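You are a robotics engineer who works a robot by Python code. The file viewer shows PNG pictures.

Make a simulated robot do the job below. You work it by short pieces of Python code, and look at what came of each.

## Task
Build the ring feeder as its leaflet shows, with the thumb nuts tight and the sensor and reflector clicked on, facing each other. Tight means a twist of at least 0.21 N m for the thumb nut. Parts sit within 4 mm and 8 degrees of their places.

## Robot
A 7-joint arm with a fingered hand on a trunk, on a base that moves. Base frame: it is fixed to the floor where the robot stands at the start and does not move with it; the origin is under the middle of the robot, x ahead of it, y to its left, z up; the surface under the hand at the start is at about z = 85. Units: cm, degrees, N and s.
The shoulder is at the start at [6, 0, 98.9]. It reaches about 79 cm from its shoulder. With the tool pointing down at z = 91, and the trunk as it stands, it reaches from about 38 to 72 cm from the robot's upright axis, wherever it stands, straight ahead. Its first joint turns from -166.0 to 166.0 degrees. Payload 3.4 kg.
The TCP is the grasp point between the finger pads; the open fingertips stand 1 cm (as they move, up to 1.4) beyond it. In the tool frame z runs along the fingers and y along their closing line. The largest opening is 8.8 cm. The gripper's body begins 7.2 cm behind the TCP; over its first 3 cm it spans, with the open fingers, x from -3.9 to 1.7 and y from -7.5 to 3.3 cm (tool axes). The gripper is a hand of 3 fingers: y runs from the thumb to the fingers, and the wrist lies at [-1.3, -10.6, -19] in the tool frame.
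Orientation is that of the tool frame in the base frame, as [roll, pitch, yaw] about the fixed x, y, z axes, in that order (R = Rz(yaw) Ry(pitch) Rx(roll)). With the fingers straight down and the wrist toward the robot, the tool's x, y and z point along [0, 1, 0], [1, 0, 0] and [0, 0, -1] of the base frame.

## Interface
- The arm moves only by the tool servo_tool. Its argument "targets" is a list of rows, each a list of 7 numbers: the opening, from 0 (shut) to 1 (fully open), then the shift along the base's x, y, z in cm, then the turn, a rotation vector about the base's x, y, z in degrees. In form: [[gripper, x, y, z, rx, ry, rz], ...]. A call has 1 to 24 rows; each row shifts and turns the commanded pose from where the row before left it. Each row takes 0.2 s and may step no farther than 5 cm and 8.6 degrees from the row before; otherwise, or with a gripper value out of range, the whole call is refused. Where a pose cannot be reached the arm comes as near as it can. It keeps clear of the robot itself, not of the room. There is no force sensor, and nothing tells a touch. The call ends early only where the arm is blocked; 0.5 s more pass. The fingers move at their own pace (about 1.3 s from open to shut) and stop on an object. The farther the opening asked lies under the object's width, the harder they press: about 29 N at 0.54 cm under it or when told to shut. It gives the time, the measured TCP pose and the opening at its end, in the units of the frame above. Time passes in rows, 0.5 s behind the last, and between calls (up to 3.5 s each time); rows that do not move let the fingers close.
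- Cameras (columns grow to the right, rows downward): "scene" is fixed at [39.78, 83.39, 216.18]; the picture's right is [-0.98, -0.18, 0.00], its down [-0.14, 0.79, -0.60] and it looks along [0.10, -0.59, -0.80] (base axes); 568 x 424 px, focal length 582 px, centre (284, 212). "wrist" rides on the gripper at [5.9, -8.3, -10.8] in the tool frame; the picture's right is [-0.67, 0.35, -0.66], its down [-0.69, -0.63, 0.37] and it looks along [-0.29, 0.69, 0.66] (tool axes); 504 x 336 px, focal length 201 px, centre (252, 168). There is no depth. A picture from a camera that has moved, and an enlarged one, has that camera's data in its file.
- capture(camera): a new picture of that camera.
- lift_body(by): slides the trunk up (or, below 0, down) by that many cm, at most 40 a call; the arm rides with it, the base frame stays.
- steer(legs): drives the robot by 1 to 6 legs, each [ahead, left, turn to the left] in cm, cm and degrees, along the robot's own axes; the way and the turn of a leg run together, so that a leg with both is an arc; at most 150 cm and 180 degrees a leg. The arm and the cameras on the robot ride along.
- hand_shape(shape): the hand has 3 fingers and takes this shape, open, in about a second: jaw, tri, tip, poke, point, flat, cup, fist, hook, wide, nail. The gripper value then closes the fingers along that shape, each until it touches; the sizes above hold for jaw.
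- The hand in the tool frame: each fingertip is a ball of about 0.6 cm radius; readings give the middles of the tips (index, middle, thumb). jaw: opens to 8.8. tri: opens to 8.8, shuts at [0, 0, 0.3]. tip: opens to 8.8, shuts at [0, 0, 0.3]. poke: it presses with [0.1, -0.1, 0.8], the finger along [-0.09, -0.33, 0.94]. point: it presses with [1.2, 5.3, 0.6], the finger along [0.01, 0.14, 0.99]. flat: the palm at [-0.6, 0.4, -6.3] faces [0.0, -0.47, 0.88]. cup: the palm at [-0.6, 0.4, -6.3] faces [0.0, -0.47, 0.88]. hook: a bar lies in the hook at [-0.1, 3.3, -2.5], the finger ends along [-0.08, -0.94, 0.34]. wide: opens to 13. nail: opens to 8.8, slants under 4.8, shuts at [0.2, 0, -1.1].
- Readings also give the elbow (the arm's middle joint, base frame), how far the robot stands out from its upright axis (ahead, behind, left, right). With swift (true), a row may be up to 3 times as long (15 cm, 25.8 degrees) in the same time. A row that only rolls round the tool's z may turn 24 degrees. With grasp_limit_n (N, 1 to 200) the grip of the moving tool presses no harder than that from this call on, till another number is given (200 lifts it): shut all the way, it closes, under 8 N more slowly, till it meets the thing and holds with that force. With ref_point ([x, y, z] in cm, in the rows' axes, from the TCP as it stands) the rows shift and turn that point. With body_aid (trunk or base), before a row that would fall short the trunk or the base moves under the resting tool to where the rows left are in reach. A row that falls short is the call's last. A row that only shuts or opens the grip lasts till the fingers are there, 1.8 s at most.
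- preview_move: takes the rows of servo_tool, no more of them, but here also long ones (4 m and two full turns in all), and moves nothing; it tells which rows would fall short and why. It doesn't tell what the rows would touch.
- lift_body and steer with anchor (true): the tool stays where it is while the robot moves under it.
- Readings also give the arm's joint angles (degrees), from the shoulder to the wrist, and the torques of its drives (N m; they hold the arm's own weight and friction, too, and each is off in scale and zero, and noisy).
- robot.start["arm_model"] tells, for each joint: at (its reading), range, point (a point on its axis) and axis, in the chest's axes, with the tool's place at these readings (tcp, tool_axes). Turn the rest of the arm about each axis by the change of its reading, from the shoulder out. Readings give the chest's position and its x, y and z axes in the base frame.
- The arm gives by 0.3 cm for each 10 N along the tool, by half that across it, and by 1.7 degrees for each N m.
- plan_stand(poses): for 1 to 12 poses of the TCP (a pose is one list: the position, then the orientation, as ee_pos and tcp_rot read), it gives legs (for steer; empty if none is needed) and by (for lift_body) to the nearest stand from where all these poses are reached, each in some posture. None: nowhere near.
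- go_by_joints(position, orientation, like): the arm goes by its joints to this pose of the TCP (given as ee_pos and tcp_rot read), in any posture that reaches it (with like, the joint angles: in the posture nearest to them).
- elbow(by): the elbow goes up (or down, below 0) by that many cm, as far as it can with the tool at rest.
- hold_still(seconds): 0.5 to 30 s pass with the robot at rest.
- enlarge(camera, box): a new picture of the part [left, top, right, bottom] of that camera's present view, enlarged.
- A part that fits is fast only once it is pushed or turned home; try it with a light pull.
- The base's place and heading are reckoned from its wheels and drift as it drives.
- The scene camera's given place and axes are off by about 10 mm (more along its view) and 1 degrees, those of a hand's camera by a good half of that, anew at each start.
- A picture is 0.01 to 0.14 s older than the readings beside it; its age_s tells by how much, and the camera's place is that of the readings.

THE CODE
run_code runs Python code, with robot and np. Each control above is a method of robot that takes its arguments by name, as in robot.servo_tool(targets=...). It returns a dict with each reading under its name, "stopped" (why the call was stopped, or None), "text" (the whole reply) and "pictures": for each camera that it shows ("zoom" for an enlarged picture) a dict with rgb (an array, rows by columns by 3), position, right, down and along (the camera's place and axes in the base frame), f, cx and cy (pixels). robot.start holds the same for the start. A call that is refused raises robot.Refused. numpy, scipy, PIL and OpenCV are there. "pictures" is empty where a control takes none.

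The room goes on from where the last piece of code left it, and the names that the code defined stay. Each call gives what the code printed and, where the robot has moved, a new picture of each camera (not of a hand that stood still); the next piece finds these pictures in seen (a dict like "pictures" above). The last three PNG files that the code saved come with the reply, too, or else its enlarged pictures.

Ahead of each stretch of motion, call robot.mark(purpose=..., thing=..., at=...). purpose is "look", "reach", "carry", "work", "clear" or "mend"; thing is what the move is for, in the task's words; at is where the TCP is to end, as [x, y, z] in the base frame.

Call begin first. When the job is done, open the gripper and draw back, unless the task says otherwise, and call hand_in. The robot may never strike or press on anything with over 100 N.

Request:
begin()

```text
The code runs in /workdir/runs/start0.
time_s: 0.0
ee_pos: [27.2, -27.76, 111.75]
tcp_rot: [179.9, -0.1, 89.9]
width: 8.76
shape: jaw
fingertips: [[0.45, 4.9, 0.11], [-0.9, 4.99, 0.24], [-0.02, -5.0, 0.11]]
joint angles: [37.6, -8.4, -28.4, 93.5, 30.1, 79.0, -68.2]
joint torques: [-0.02, -4.24, 0.34, -4.73, 0.38, -0.11, 0.01]
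elbow: [4.38, -0.78, 125.22]
trunk travel left (down, up): [-46.2, 12.8]
robot x, y, heading: [0.05, -0.05, 0.1]
stands out: [33.5, 24.5, 24.0, 33.6]
chest position: [-0.17, 0.09, 98.96]
chest axes: [[1.0, 0.0, 0.0008], [0.0, 1.0, -0.0002], [-0.0008, 0.0002, 1.0]]
at 0 s; pictures: scene, wrist
```

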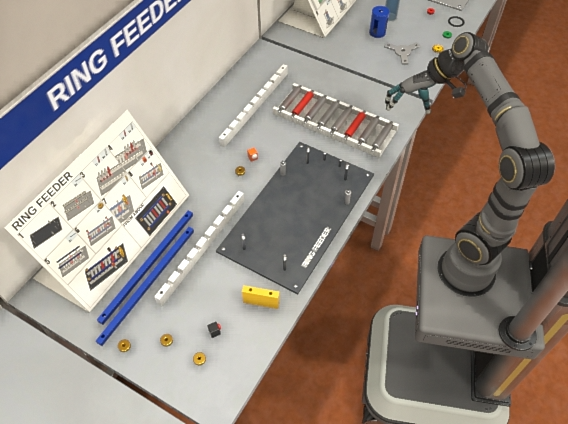

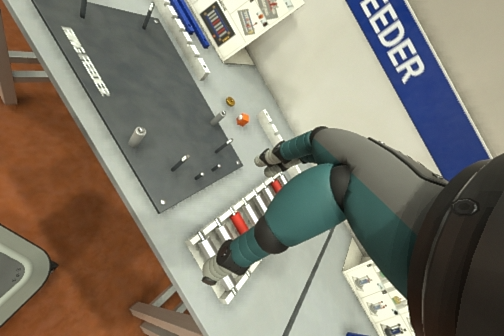

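```python
from PIL import Image
import json
print({k:v for k,v in robot.start.items() if k not in ('pictures',)})
for c,p in robot.start['pictures'].items():
    print(c,{k:v for k,v in p.items() if k!='rgb'})
r=robot.enlarge(camera='scene',box=[0,105,200,315])
z=r['pictures']['zoom']
print(z['rgb'].shape,{k:v for k,v in z.items() if k!='rgb'})
```

```text
{'stopped': None, 'text': 'time_s: 0.0\nee_pos: [27.2, -27.76, 111.75]\ntcp_rot: [179.9, -0.1, 89.9]\nwidth: 8.76\nshape: jaw\nfingertips: [[0.45, 4.9, 0.11], [-0.9, 4.99, 0.24], [-0.02, -5.0, 0.11]]\njoint angles: [37.6, -8.4, -28.4, 93.5, 30.1, 79.0, -68.2]\njoint torques: [-0.02, -4.24, 0.34, -4.73, 0.38, -0.11, 0.01]\nelbow: [4.38, -0.78, 125.22]\ntrunk travel left (down, up): [-46.2, 12.8]\nrobot x, y, heading: [0.05, -0.05, 0.1]\nstands out: [33.5, 24.5, 24.0, 33.6]\nchest position: [-0.17, 0.09, 98.96]\nchest axes: [[1.0, 0.0, 0.0008], [0.0, 1.0, -0.0002], [-0.0008, 0.0002, 1.0]]', 'time_s': 0.0, 'ee_pos': [27.2, -27.76, 111.75], 'tcp_rot': [179.9, -0.1, 89.9], 'width': 8.76, 'shape': 'jaw', 'fingertips': [[0.45, 4.9, 0.11], [-0.9, 4.99, 0.24], [-0.02, -5.0, 0.11]], 'joint angles': [37.6, -8.4, -28.4, 93.5, 30.1, 79.0, -68.2], 'joint torques': [-0.02, -4.24, 0.34, -4.73, 0.38, -0.11, 0.01], 'elbow': [4.38, -0.78, 125.22], 'trunk travel left (down, up)': [-46.2, 12.8], 'robot x, y, heading': [0.05, -0.05, 0.1], 'stands out': [33.5, 24.5, 24.0, 33.6], 'chest position': [-0.17, 0.09, 98.96], 'chest axes': [[1.0, 0.0, 0.0008], [0.0, 1.0, -0.0002], [-0.0008, 0.0002, 1.0]], 'arm_model': {'at': [37.61, -8.39, -28.43, 93.53, 30.08, 79.03, -68.24], 'range': [[-164.0, 164.0], [-84.0, 118.0], [-147.0, 147.0], [2.0, 147.0], [-164.0, 164.0], [-115.0, 115.0], [-172.0, 172.0]], 'point': [[6.06, -0.01, -15.32], [6.08, -0.02, 0.03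], [5.18, 0.68, 7.76], [4.45, -0.81, 26.23], [8.17, -9.77, 30.3], [16.73, -29.03, 31.71], [20.94, -29.03, 26.12]], 'axis': [[-0.0008, 0.0002, -1.0], [0.6103, 0.7922, -0.0003], [-0.1148, 0.0889, 0.9894], [0.9098, 0.4092, 0.0688], [0.4051, -0.9119, 0.0667], [0.7422, 0.3705, 0.5585], [0.6012, 0.0, -0.7991]], 'slides': [False, False, False, False, False, False, False], 'tcp': [27.3, -27.76, 12.72], 'tool_axes': [[0.0002, 1.0, 0.0002], [1.0, -0.0002, -0.0007], [-0.0007, 0.0002, -1.0]]}}
scene {'position': array([ 39.78,  83.39, 216.18]), 'right': array([-0.9844, -0.1759,  0.    ]), 'down': array([-0.1413,  0.7911, -0.5951]), 'along': array([ 0.1047, -0.5858, -0.8037]), 'f': 582.5, 'cx': 284.0, 'cy': 212.0, 'age_s': 0.1}
wrist {'position': array([ 18.85, -21.85, 122.48]), 'right': array([ 0.3472, -0.6698,  0.6564]), 'down': array([-0.6294, -0.6853, -0.3664]), 'along': array([ 0.6953, -0.2859, -0.6595]), 'f': 201.0, 'cx': 252.0, 'cy': 168.0, 'age_s': 0.045}
(424, 568, 3) {'position': array([ 39.78,  83.39, 216.18]), 'right': array([-0.9844, -0.1759,  0.    ]), 'down': array([-0.1413,  0.7911, -0.5951]), 'along': array([ 0.1047, -0.5858, -0.8037]), 'f': 1176.0, 'cx': 573.4, 'cy': 216.0, 'age_s': 0.1}
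at 0 s; pictures: 002_zoom.png
```

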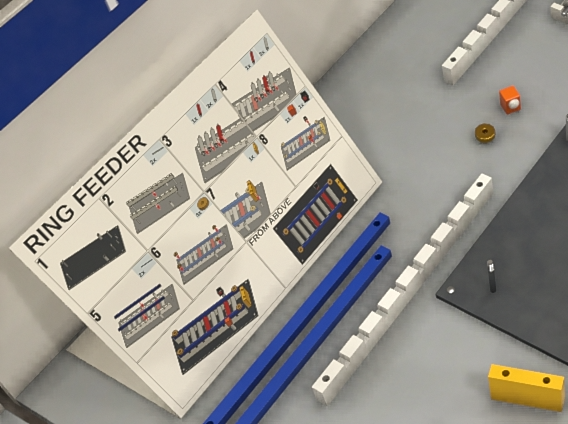

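```python
import cv2
def zoom(cam,box):
    return robot.enlarge(camera=cam,box=[float(b) for b in box])['pictures']['zoom']
def mosaic(cam,box,S=6):
    # returns picture dict with S x scale
    base=robot.capture(camera=cam)['pictures'][cam]
    H,W=base['rgb'].shape[:2]
    l,t,r,b=box
    out=np.zeros((int((b-t)*S),int((r-l)*S),3),np.uint8)
    tw,th=W/S,H/S
    f0,cx0,cy0=base['f'],base['cx'],base['cy']
    nx=int(np.ceil((r-l)/(tw-2)));ny=int(np.ceil((b-t)/(th-2)))
    F=f0*S;CX=(cx0-l)*S;CY=(cy0-t)*S
    for j in range(ny):
        for i in range(nx):
            x0=min(l+i*(tw-2),W-tw);y0=min(t+j*(th-2),H-th)
            z=zoom(cam,[x0,y0,x0+tw,y0+th])
            s=F/z['f']
            M=np.array([[s,0,CX-s*z['cx']+0.5*(s-1)],[0,s,CY-s*z['cy']+0.5*(s-1)]])
            w=cv2.warpAffine(z['rgb'],M,(out.shape[1],out.shape[0]),flags=cv2.INTER_CUBIC,borderMode=cv2.BORDER_REPLICATE)
            m=np.zeros(z['rgb'].shape[:2],np.uint8);m[1:-1,1:-1]=255
            m=cv2.warpAffine(m,M,(out.shape[1],out.shape[0]),flags=cv2.INTER_NEAREST)
            out[m>0]=w[m>0]
    d=dict(base);d.update(rgb=out,f=F,cx=CX,cy=CY)
    return d
M0=mosaic('scene',[0,40,430,400])
print(M0['rgb'].shape,M0['f'],M0['cx'],M0['cy'])
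Image.fromarray(M0['rgb']).save('m0.png')
```

```text
(2160, 2580, 3) 3495.0 1704.0 1032.0
at 0 s; pictures: none, as the robot has not moved
```

View /workdir/runs/start0/m0.png

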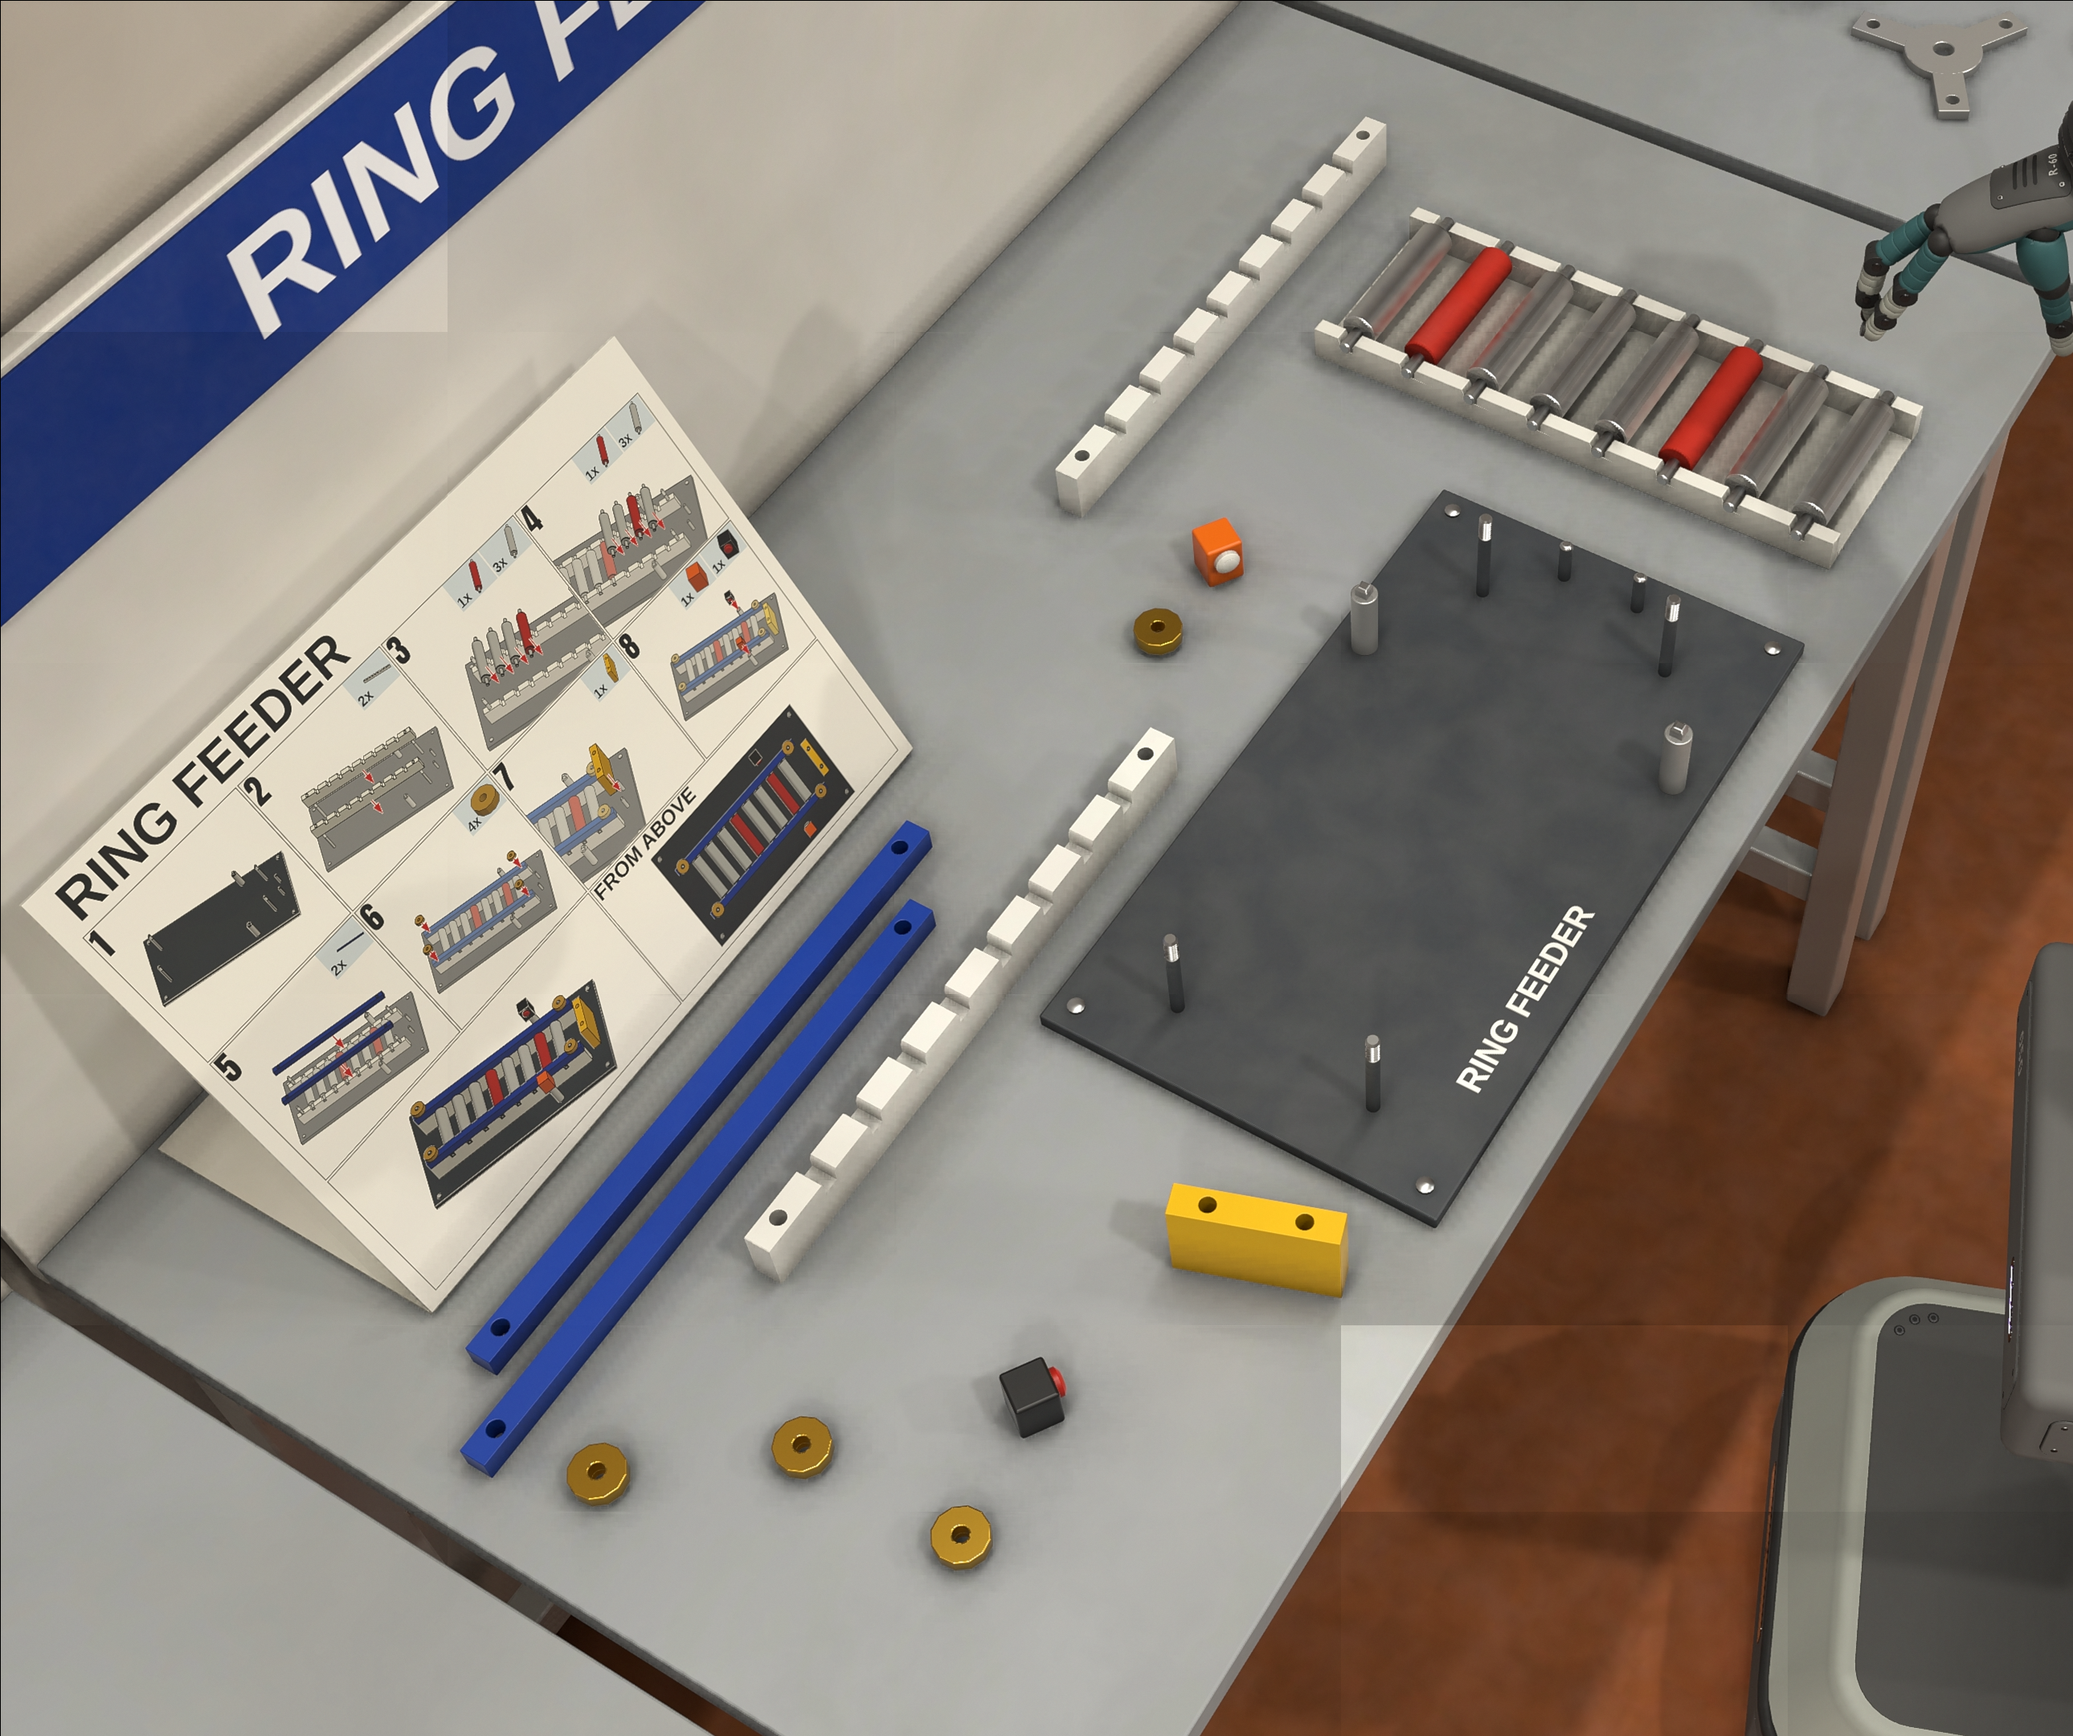

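```python
k=2580/2100
src=np.float32([[22,915],[622,341],[924,760],[438,1328]])*k
dst=np.float32([[0,0],[2100,0],[2100,1400],[0,1400]])
Hm=cv2.getPerspectiveTransform(src,dst)
L=cv2.warpPerspective(M0['rgb'],Hm,(2100,1400),flags=cv2.INTER_CUBIC)
Image.fromarray(L).save('leaf.png')
```

```text
at 0 s; pictures: none, as the robot has not moved
```

View /workdir/runs/start0/leaf.png

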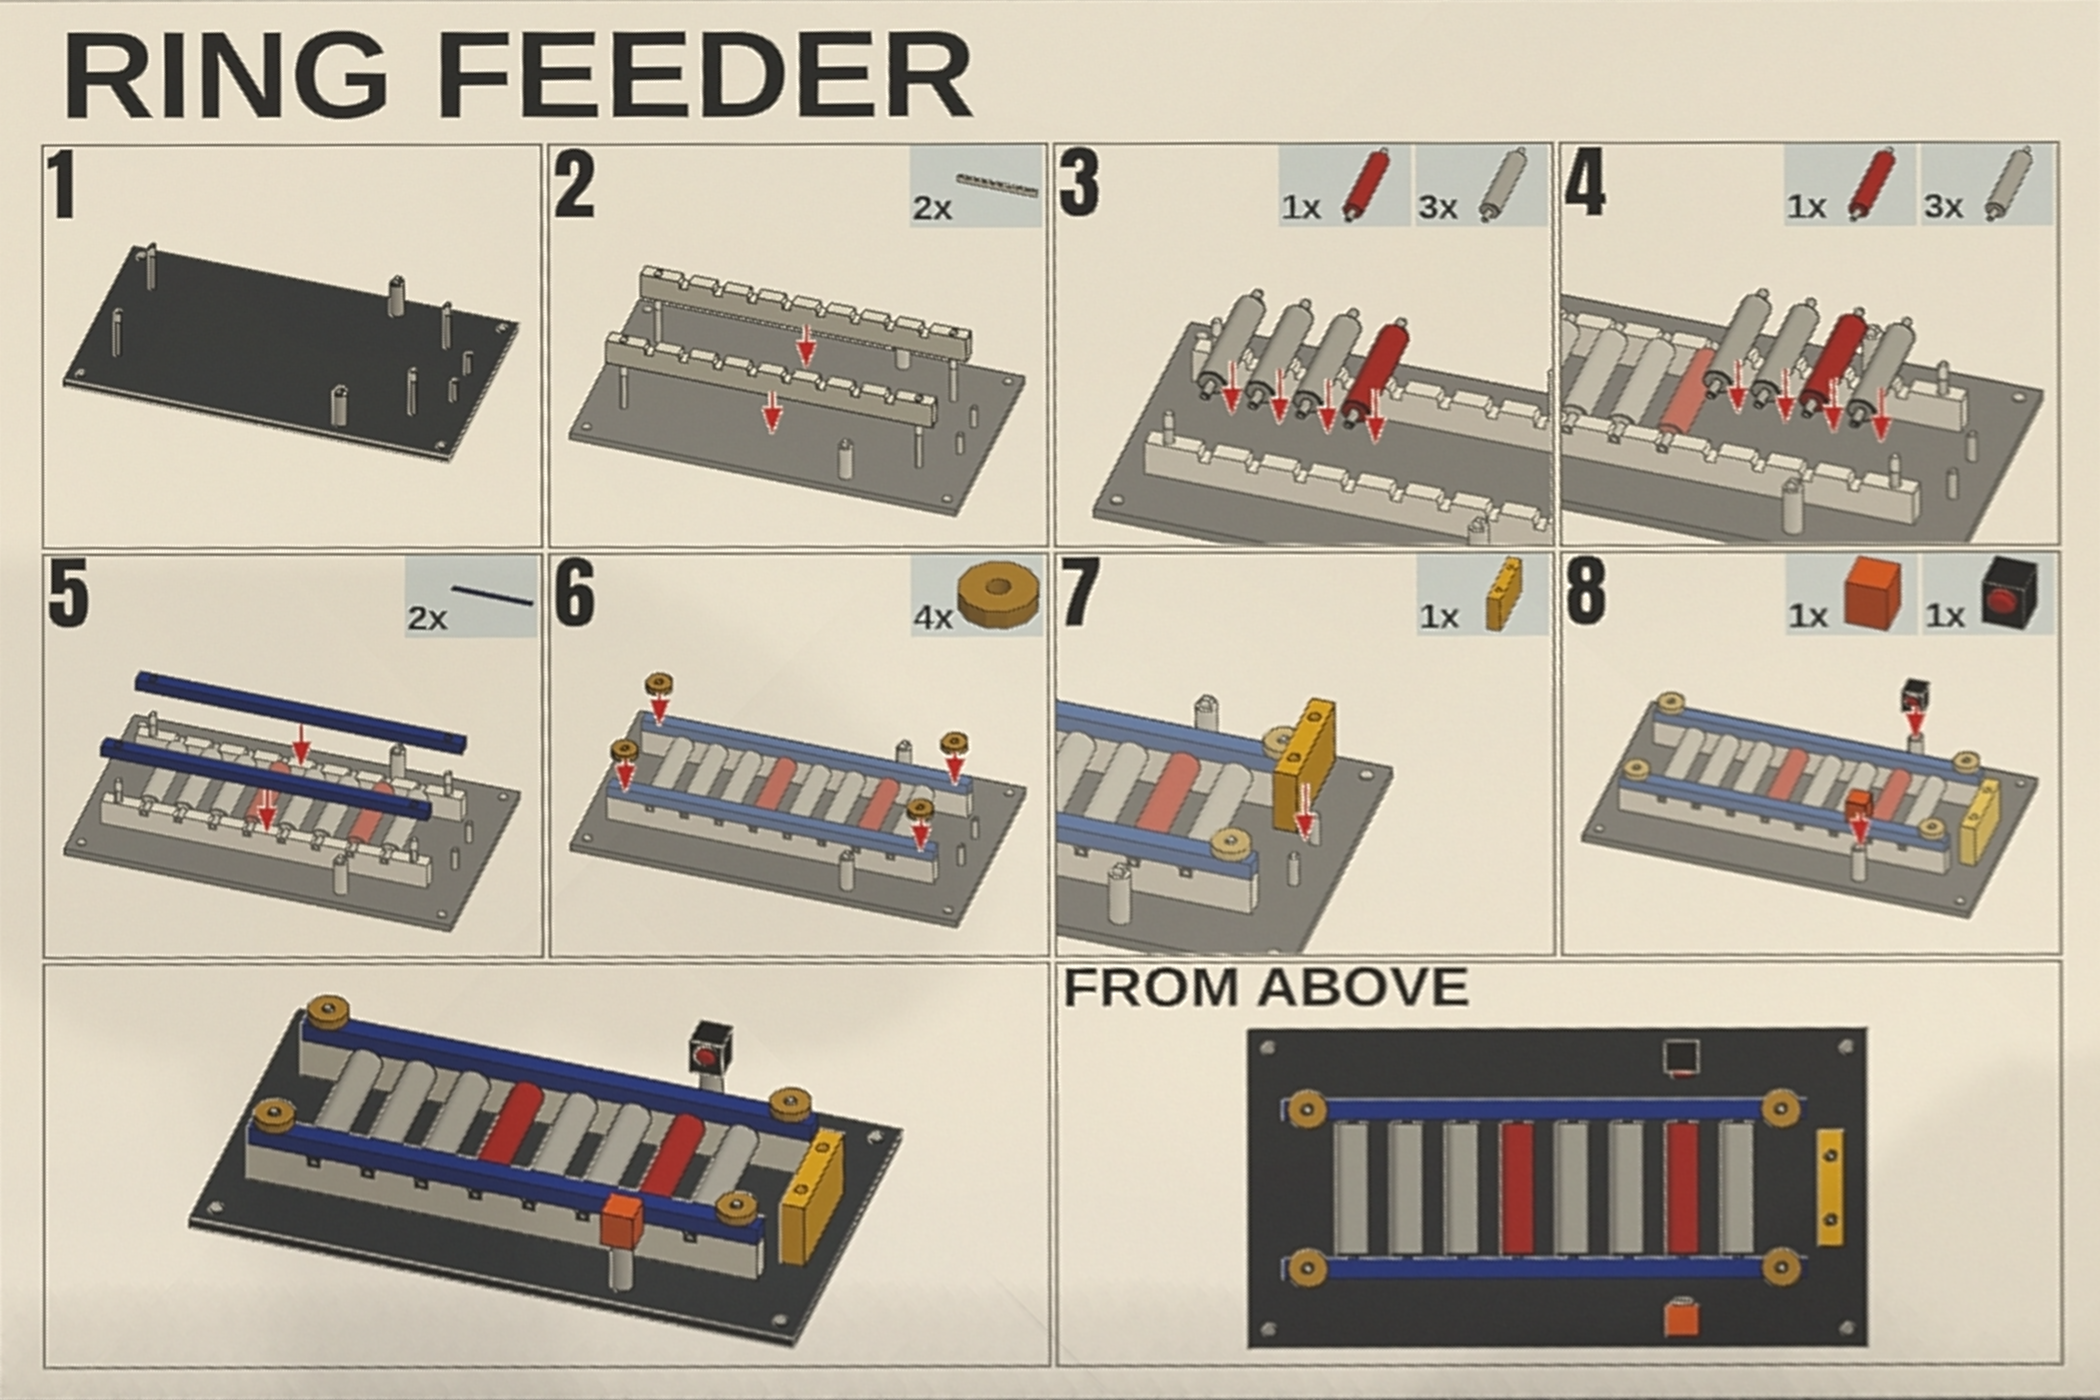

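```python
def ray(p,u,v):
    d=np.array(p['along'])+np.array(p['right'])*(u-p['cx'])/p['f']+np.array(p['down'])*(v-p['cy'])/p['f']
    return np.array(p['position'],float),d/np.linalg.norm(d)
def bp(p,u,v,z):
    o,d=ray(p,u,v);return o+d*(z-o[2])/d[2]
def proj(p,X):
    X=np.asarray(X,float)-np.array(p['position'])
    zc=X@np.array(p['along'])
    return np.stack([p['cx']+p['f']*(X@np.array(p['right']))/zc,p['cy']+p['f']*(X@np.array(p['down']))/zc],-1)
for n,(u,v) in dict(pl1=(1055,1029),pl2=(1463,496),pl3=(1827,652),pl4=(1454,1236),s1=(1192,1020),s2=(1391,1122),s3=(1502,600),s4=(1687,681),post1=(1382,654),post2=(1694,793),d1=(1585,585),d2=(1658,617)).items():
    print(n,bp(M0,u*k,v*k,85.8).round(2))
for n,(u,v) in dict(t1=(1205,1755),t2=(2085,360),w1=(40,1280),w2=(1255,5),leaf1=(438,1328),leaf2=(924,762)).items():
    print(n,bp(M0,u*k,v*k,85).round(2))
W0=mosaic('wrist',[0,0,336,336])
Image.fromarray(W0['rgb']).save('w0.png')
```

```text
pl1 [72.28  4.11 85.8 ]
pl2 [ 56.79 -38.87  85.8 ]
pl3 [ 33.26 -30.09  85.8 ]
pl4 [48.87 12.82 85.8 ]
s1 [65.07  2.24 85.8 ]
s2 [53.28  6.67 85.8 ]
s3 [ 53.07 -30.75  85.8 ]
s4 [ 41.27 -26.37  85.8 ]
post1 [ 59.5  -25.24  85.8 ]
post2 [ 39.91 -18.08  85.8 ]
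d1 [ 48.27 -32.85  85.8 ]
d2 [ 43.57 -31.06  85.8 ]
t1 [55.89 41.19 85.  ]
t2 [ 18.7  -58.82  85.  ]
w1 [120.17  27.72  85.  ]
w2 [ 79.79 -85.5   85.  ]
leaf1 [98.99 26.7  85.  ]
leaf2 [ 84.56 -13.05  85.  ]
at 0 s; pictures: none, as the robot has not moved
```

View /workdir/runs/start0/w0.png

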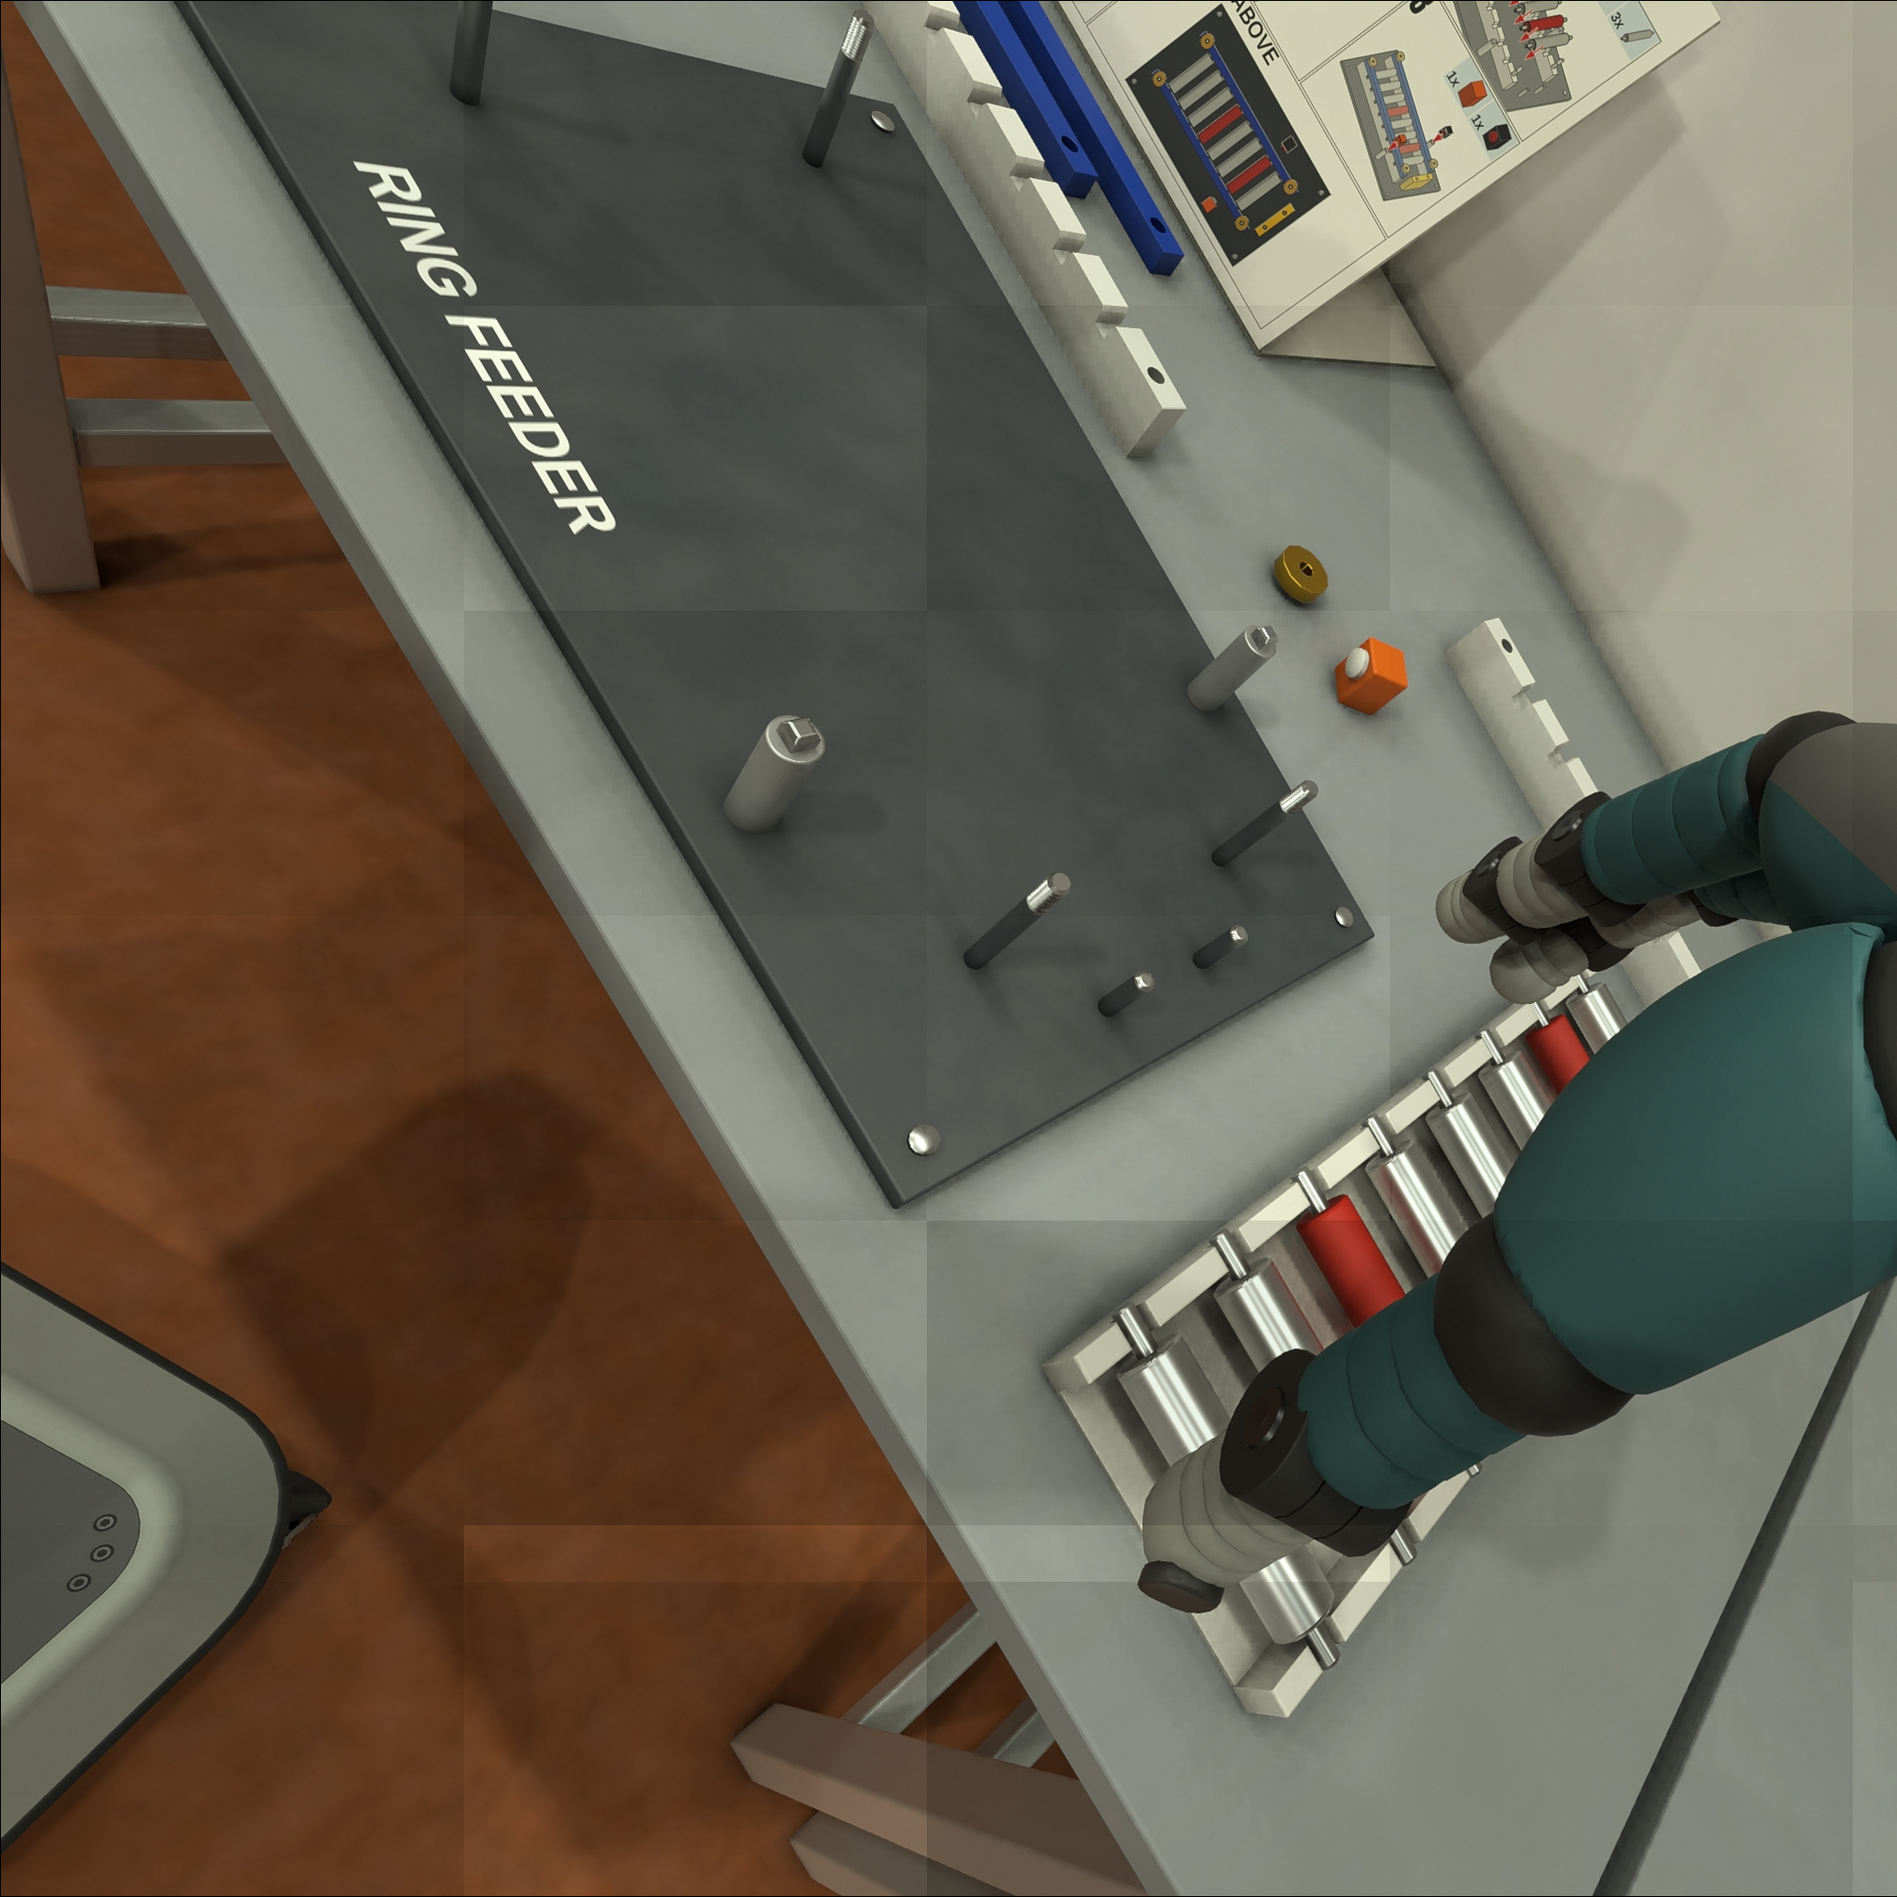

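```python
from PIL import ImageDraw
from scipy.spatial.transform import Rotation as Rot
from scipy.optimize import least_squares
from scipy.ndimage import map_coordinates, gaussian_filter
def sheet(items,name,half=40,sc=4,cols=5,gain=1.0,gamma=1.0):
    # items: (label,pic,u,v[,marks]) ; ticks every 10 px, centre cross = (u,v) rounded
    n=len(items);rows=(n+cols-1)//cols;S=2*half*sc
    im=Image.new('RGB',(cols*(S+4),rows*(S+4)),(255,255,255));
    for i,it in enumerate(items):
        lab,p,u,v=it[:4];u=int(round(u));v=int(round(v))
        c=Image.fromarray(p['rgb']).crop((u-half,v-half,u+half,v+half)).resize((S,S),Image.BICUBIC)
        if gamma!=1.0: c=Image.fromarray((255*(np.asarray(c)/255.)**gamma).astype(np.uint8))
        d=ImageDraw.Draw(c)
        st=10 if half<=60 else 20 if half<=130 else 50
        for t in range(-(half//st)*st,half+1,st):
            x=(t+half)*sc
            L=12 if t==0 else 6
            d.line([x,0,x,L],fill=(0,255,0));d.line([0,x,L,x],fill=(0,255,0));d.line([x,S-L,x,S],fill=(0,255,0));d.line([S-L,x,S,x],fill=(0,255,0))
        if len(it)>4:
            for m in it[4]:
                m=np.atleast_2d(m)
                for q in m:
                    x=(q[0]-u+half)*sc;y=(q[1]-v+half)*sc
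                    if len(m)==1: d.line([x-4,y,x+4,y],fill=(255,0,255));d.line([x,y-4,x,y+4],fill=(255,0,255))
                    else: d.point([x,y],fill=(255,0,255));d.point([x+1,y],fill=(255,0,255))
        else:
            x=half*sc;d.line([x-4,x,x+4,x],fill=(255,0,255));d.line([x,x-4,x,x+4],fill=(255,0,255))
        d.text((14,14),f"{lab} {u},{v}",fill=(255,255,0))
        im.paste(c,((i%cols)*(S+4),(i//cols)*(S+4)))
    im.save(name)
kw=2016/1932
P0={'scFL':((1090,1019),(899,123)),'scFR':((1471,518),(1369,934)),'scNR':((1795,658),(940,1161)),
'tipFL':((1186,951),(880,15)),'tipFR':((1505,526),(1333,803)),'tipNR':((1695,608),(1079,900)),
'postF':((1382,595),(1289,646)),'postN':((1702,738),(817,744)),
'nut0':((1173,634),(1330,579)),'r1R':((1160,763),(1177,382)),'r2L':((1096,461),(1534,657)),
'b1R':((914,939),(1089,147)),'b2R':((911,858),(1179,229)),
'cFL':((1055,1029),(911,105)),'cFR':((1463,496),(1399,952)),'cNR':((1827,652),(916,1225))}
its=[]
for n,(a,b) in P0.items():
    its.append((n+' s',M0,a[0]*k,a[1]*k));its.append((n+' w',W0,b[0]*kw,b[1]*kw))
sheet(its,'sh.png',half=30,sc=4,cols=8)
```

```text
at 0 s; pictures: sh.png
```

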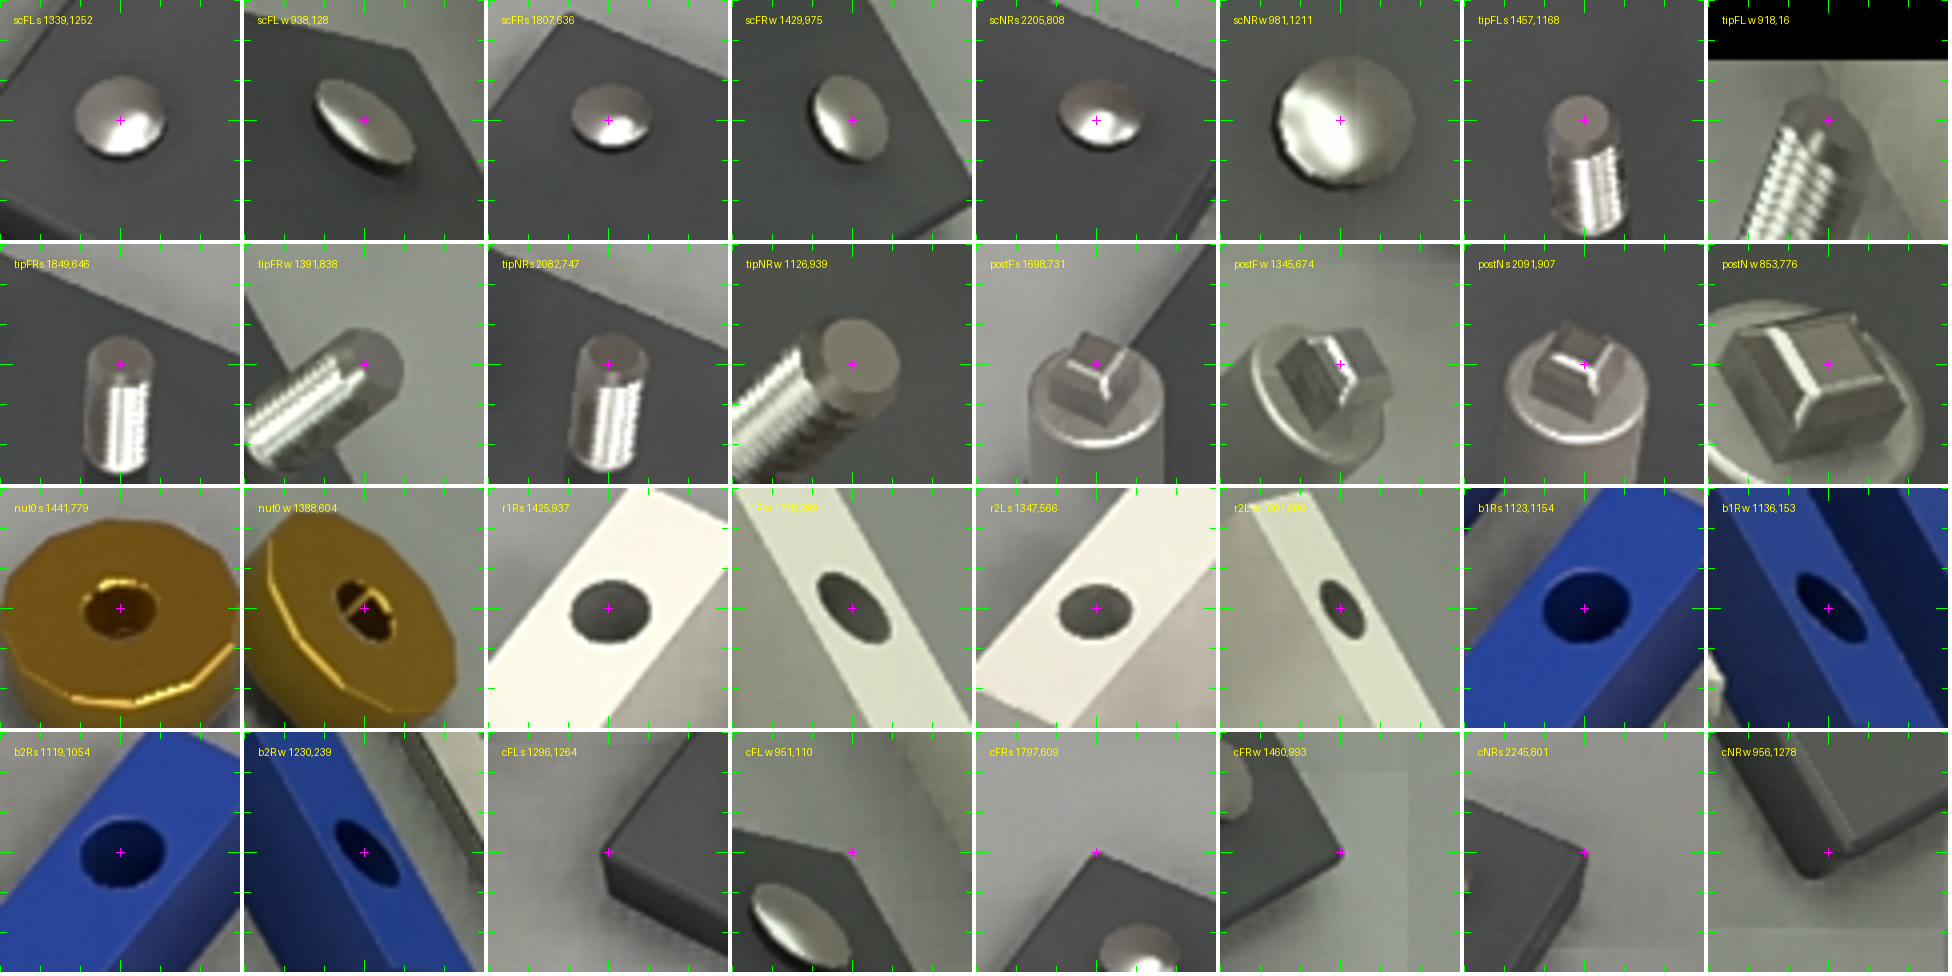

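View /workdir/runs/start0/sh.png

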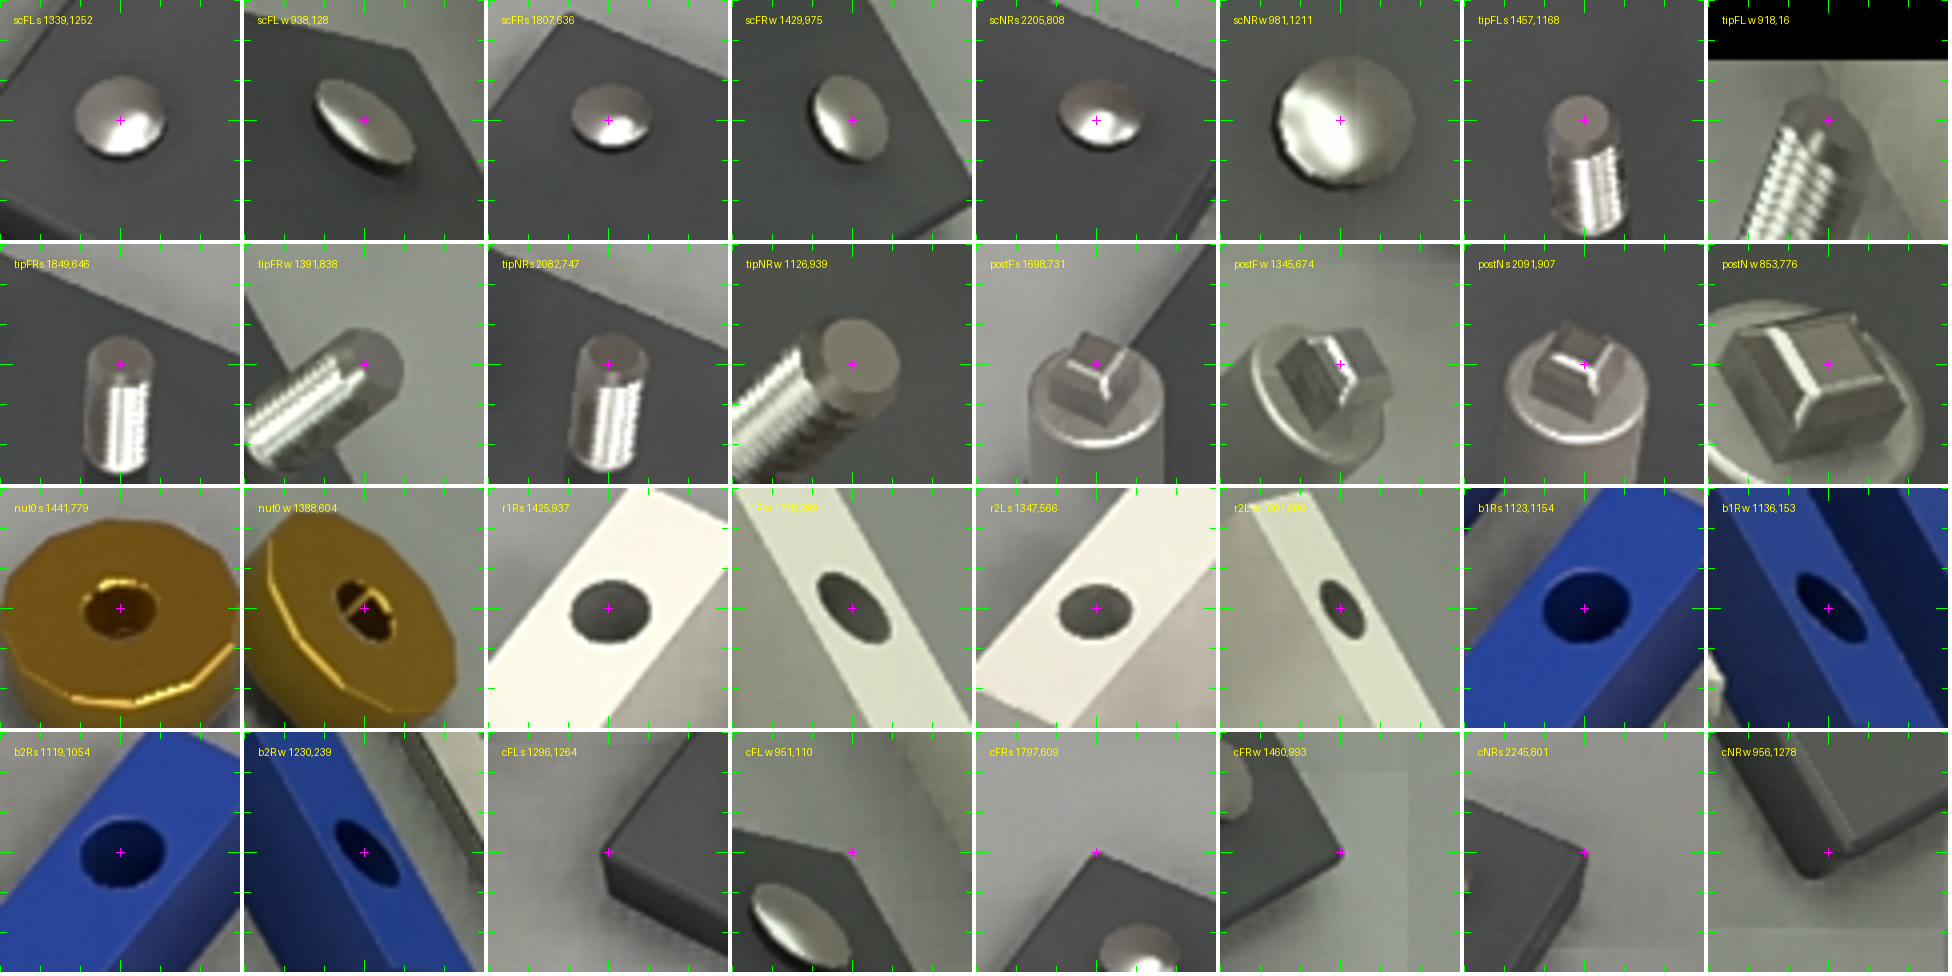

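```python
def camR(p): 
    R=np.stack([p['right'],p['down'],p['along']],1).astype(float)
    U,_,Vt=np.linalg.svd(R);return U@Vt
def setcam(p,pos,R):
    d=dict(p);d.update(position=np.array(pos),right=R[:,0],down=R[:,1],along=R[:,2]);return d
def corr(p,c):
    R=camR(p);return setcam(p,np.array(p['position'])+R@c[:3],R@Rot.from_rotvec(np.radians(c[3:6])).as_matrix())
def tri(obs):
    A=np.zeros((3,3));b=np.zeros(3)
    for p,(u,v) in obs:
        o,d=ray(p,u,v);Q=np.eye(3)-np.outer(d,d);A+=Q;b+=Q@o
    return np.linalg.solve(A,b)
def full(p,u,v,S=6):  # -> normalised image coordinates
    return np.array([(u-p['cx'])/p['f'],(v-p['cy'])/p['f']])
obsS=dict(scFL=(1339.2,1251),scFR=(1808,635),scNR=(2206.5,806.2),tipFL=(1456.2,1167.5),tipFR=(1849.2,644.5),tipNR=(2083.5,745),postF=(1698.2,727.8),postN=(2089.8,901.2),nut0=(1441,779),r1R=(1425.7,937.7),r2L=(1346.9,566.7),b1R=(1123.7,1153.5),b2R=(1119.6,1054.2))
obsW=dict(scFL=(938.1,128.5),scFR=(1428.5,974.3),scNR=(982.5,1211),tipFR=(1394.5,837),tipNR=(1128,937.5),postF=(1349.5,671.5),postN=(854,773),nut0=(1388.2,604.5),r1R=(1228.6,399),r2L=(1601.5,686.2),b1R=(1137,153),b2R=(1230.7,239.2))
for n in obsW:
    X=tri([(M0,obsS[n]),(W0,obsW[n])]);print(n,X.round(2),(proj(M0,X)-obsS[n]).round(1),(proj(W0,X)-obsW[n]).round(1))
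P1={'scNL':(1443,1200),'tipNL':(1391,1054),'r1L':(788,1233),'r2R':(1380,137),'b1L':(502,1447),'b2L':(507,1344),'nut1':(604,1489),'nut2':(812,1462),'nut3':(973,1553),'yF':(1223,1220),'yN':(1322,1238),'dowF':(1586,553),'dowN':(1661,585)}
its=[(n,M0,a[0]*k,a[1]*k) for n,a in P1.items()]+[('dowF w',W0,1262*kw,951*kw),('dowN w',W0,1165*kw,999*kw)]
sheet(its,'sh.png',half=30,sc=4,cols=8)
```

```text
scFL [69.58  4.69 87.16] [10.7 16.5] [21.7 -0. ]
scFR [ 55.08 -34.1   87.39] [ 8.6 25.9] [31.2 -2.5]
scNR [ 34.38 -25.96  88.84] [14.8 15.8] [ 37.6 -13.6]
tipFR [ 52.31 -28.03  93.83] [ 8.8 24.9] [33.9 -2.7]
tipNR [ 40.57 -23.56  94.42] [13.  20.2] [39.8 -7.8]
postF [ 58.59 -22.81  92.54] [ 9.3 24.3] [30.6 -2.2]
postN [ 39.24 -15.66  93.28] [14.5 16. ] [39.9 -7.9]
nut0 [ 71.06 -21.89  87.36] [ 8.4 23.9] [24.5 -1.4]
r1R [ 69.12 -10.88  89.54] [ 9.7 21. ] [24.  -1.3]
r2L [ 78.39 -32.86  89.25] [ 4.8 26.1] [23.6 -0.2]
b1R [80.21  1.64 87.44] [ 9.3 18.3] [19.1 -0.3]
b2R [81.88 -3.54 87.41] [ 8.9 19.8] [19.5 -0.6]
at 0 s; pictures: sh.png
```

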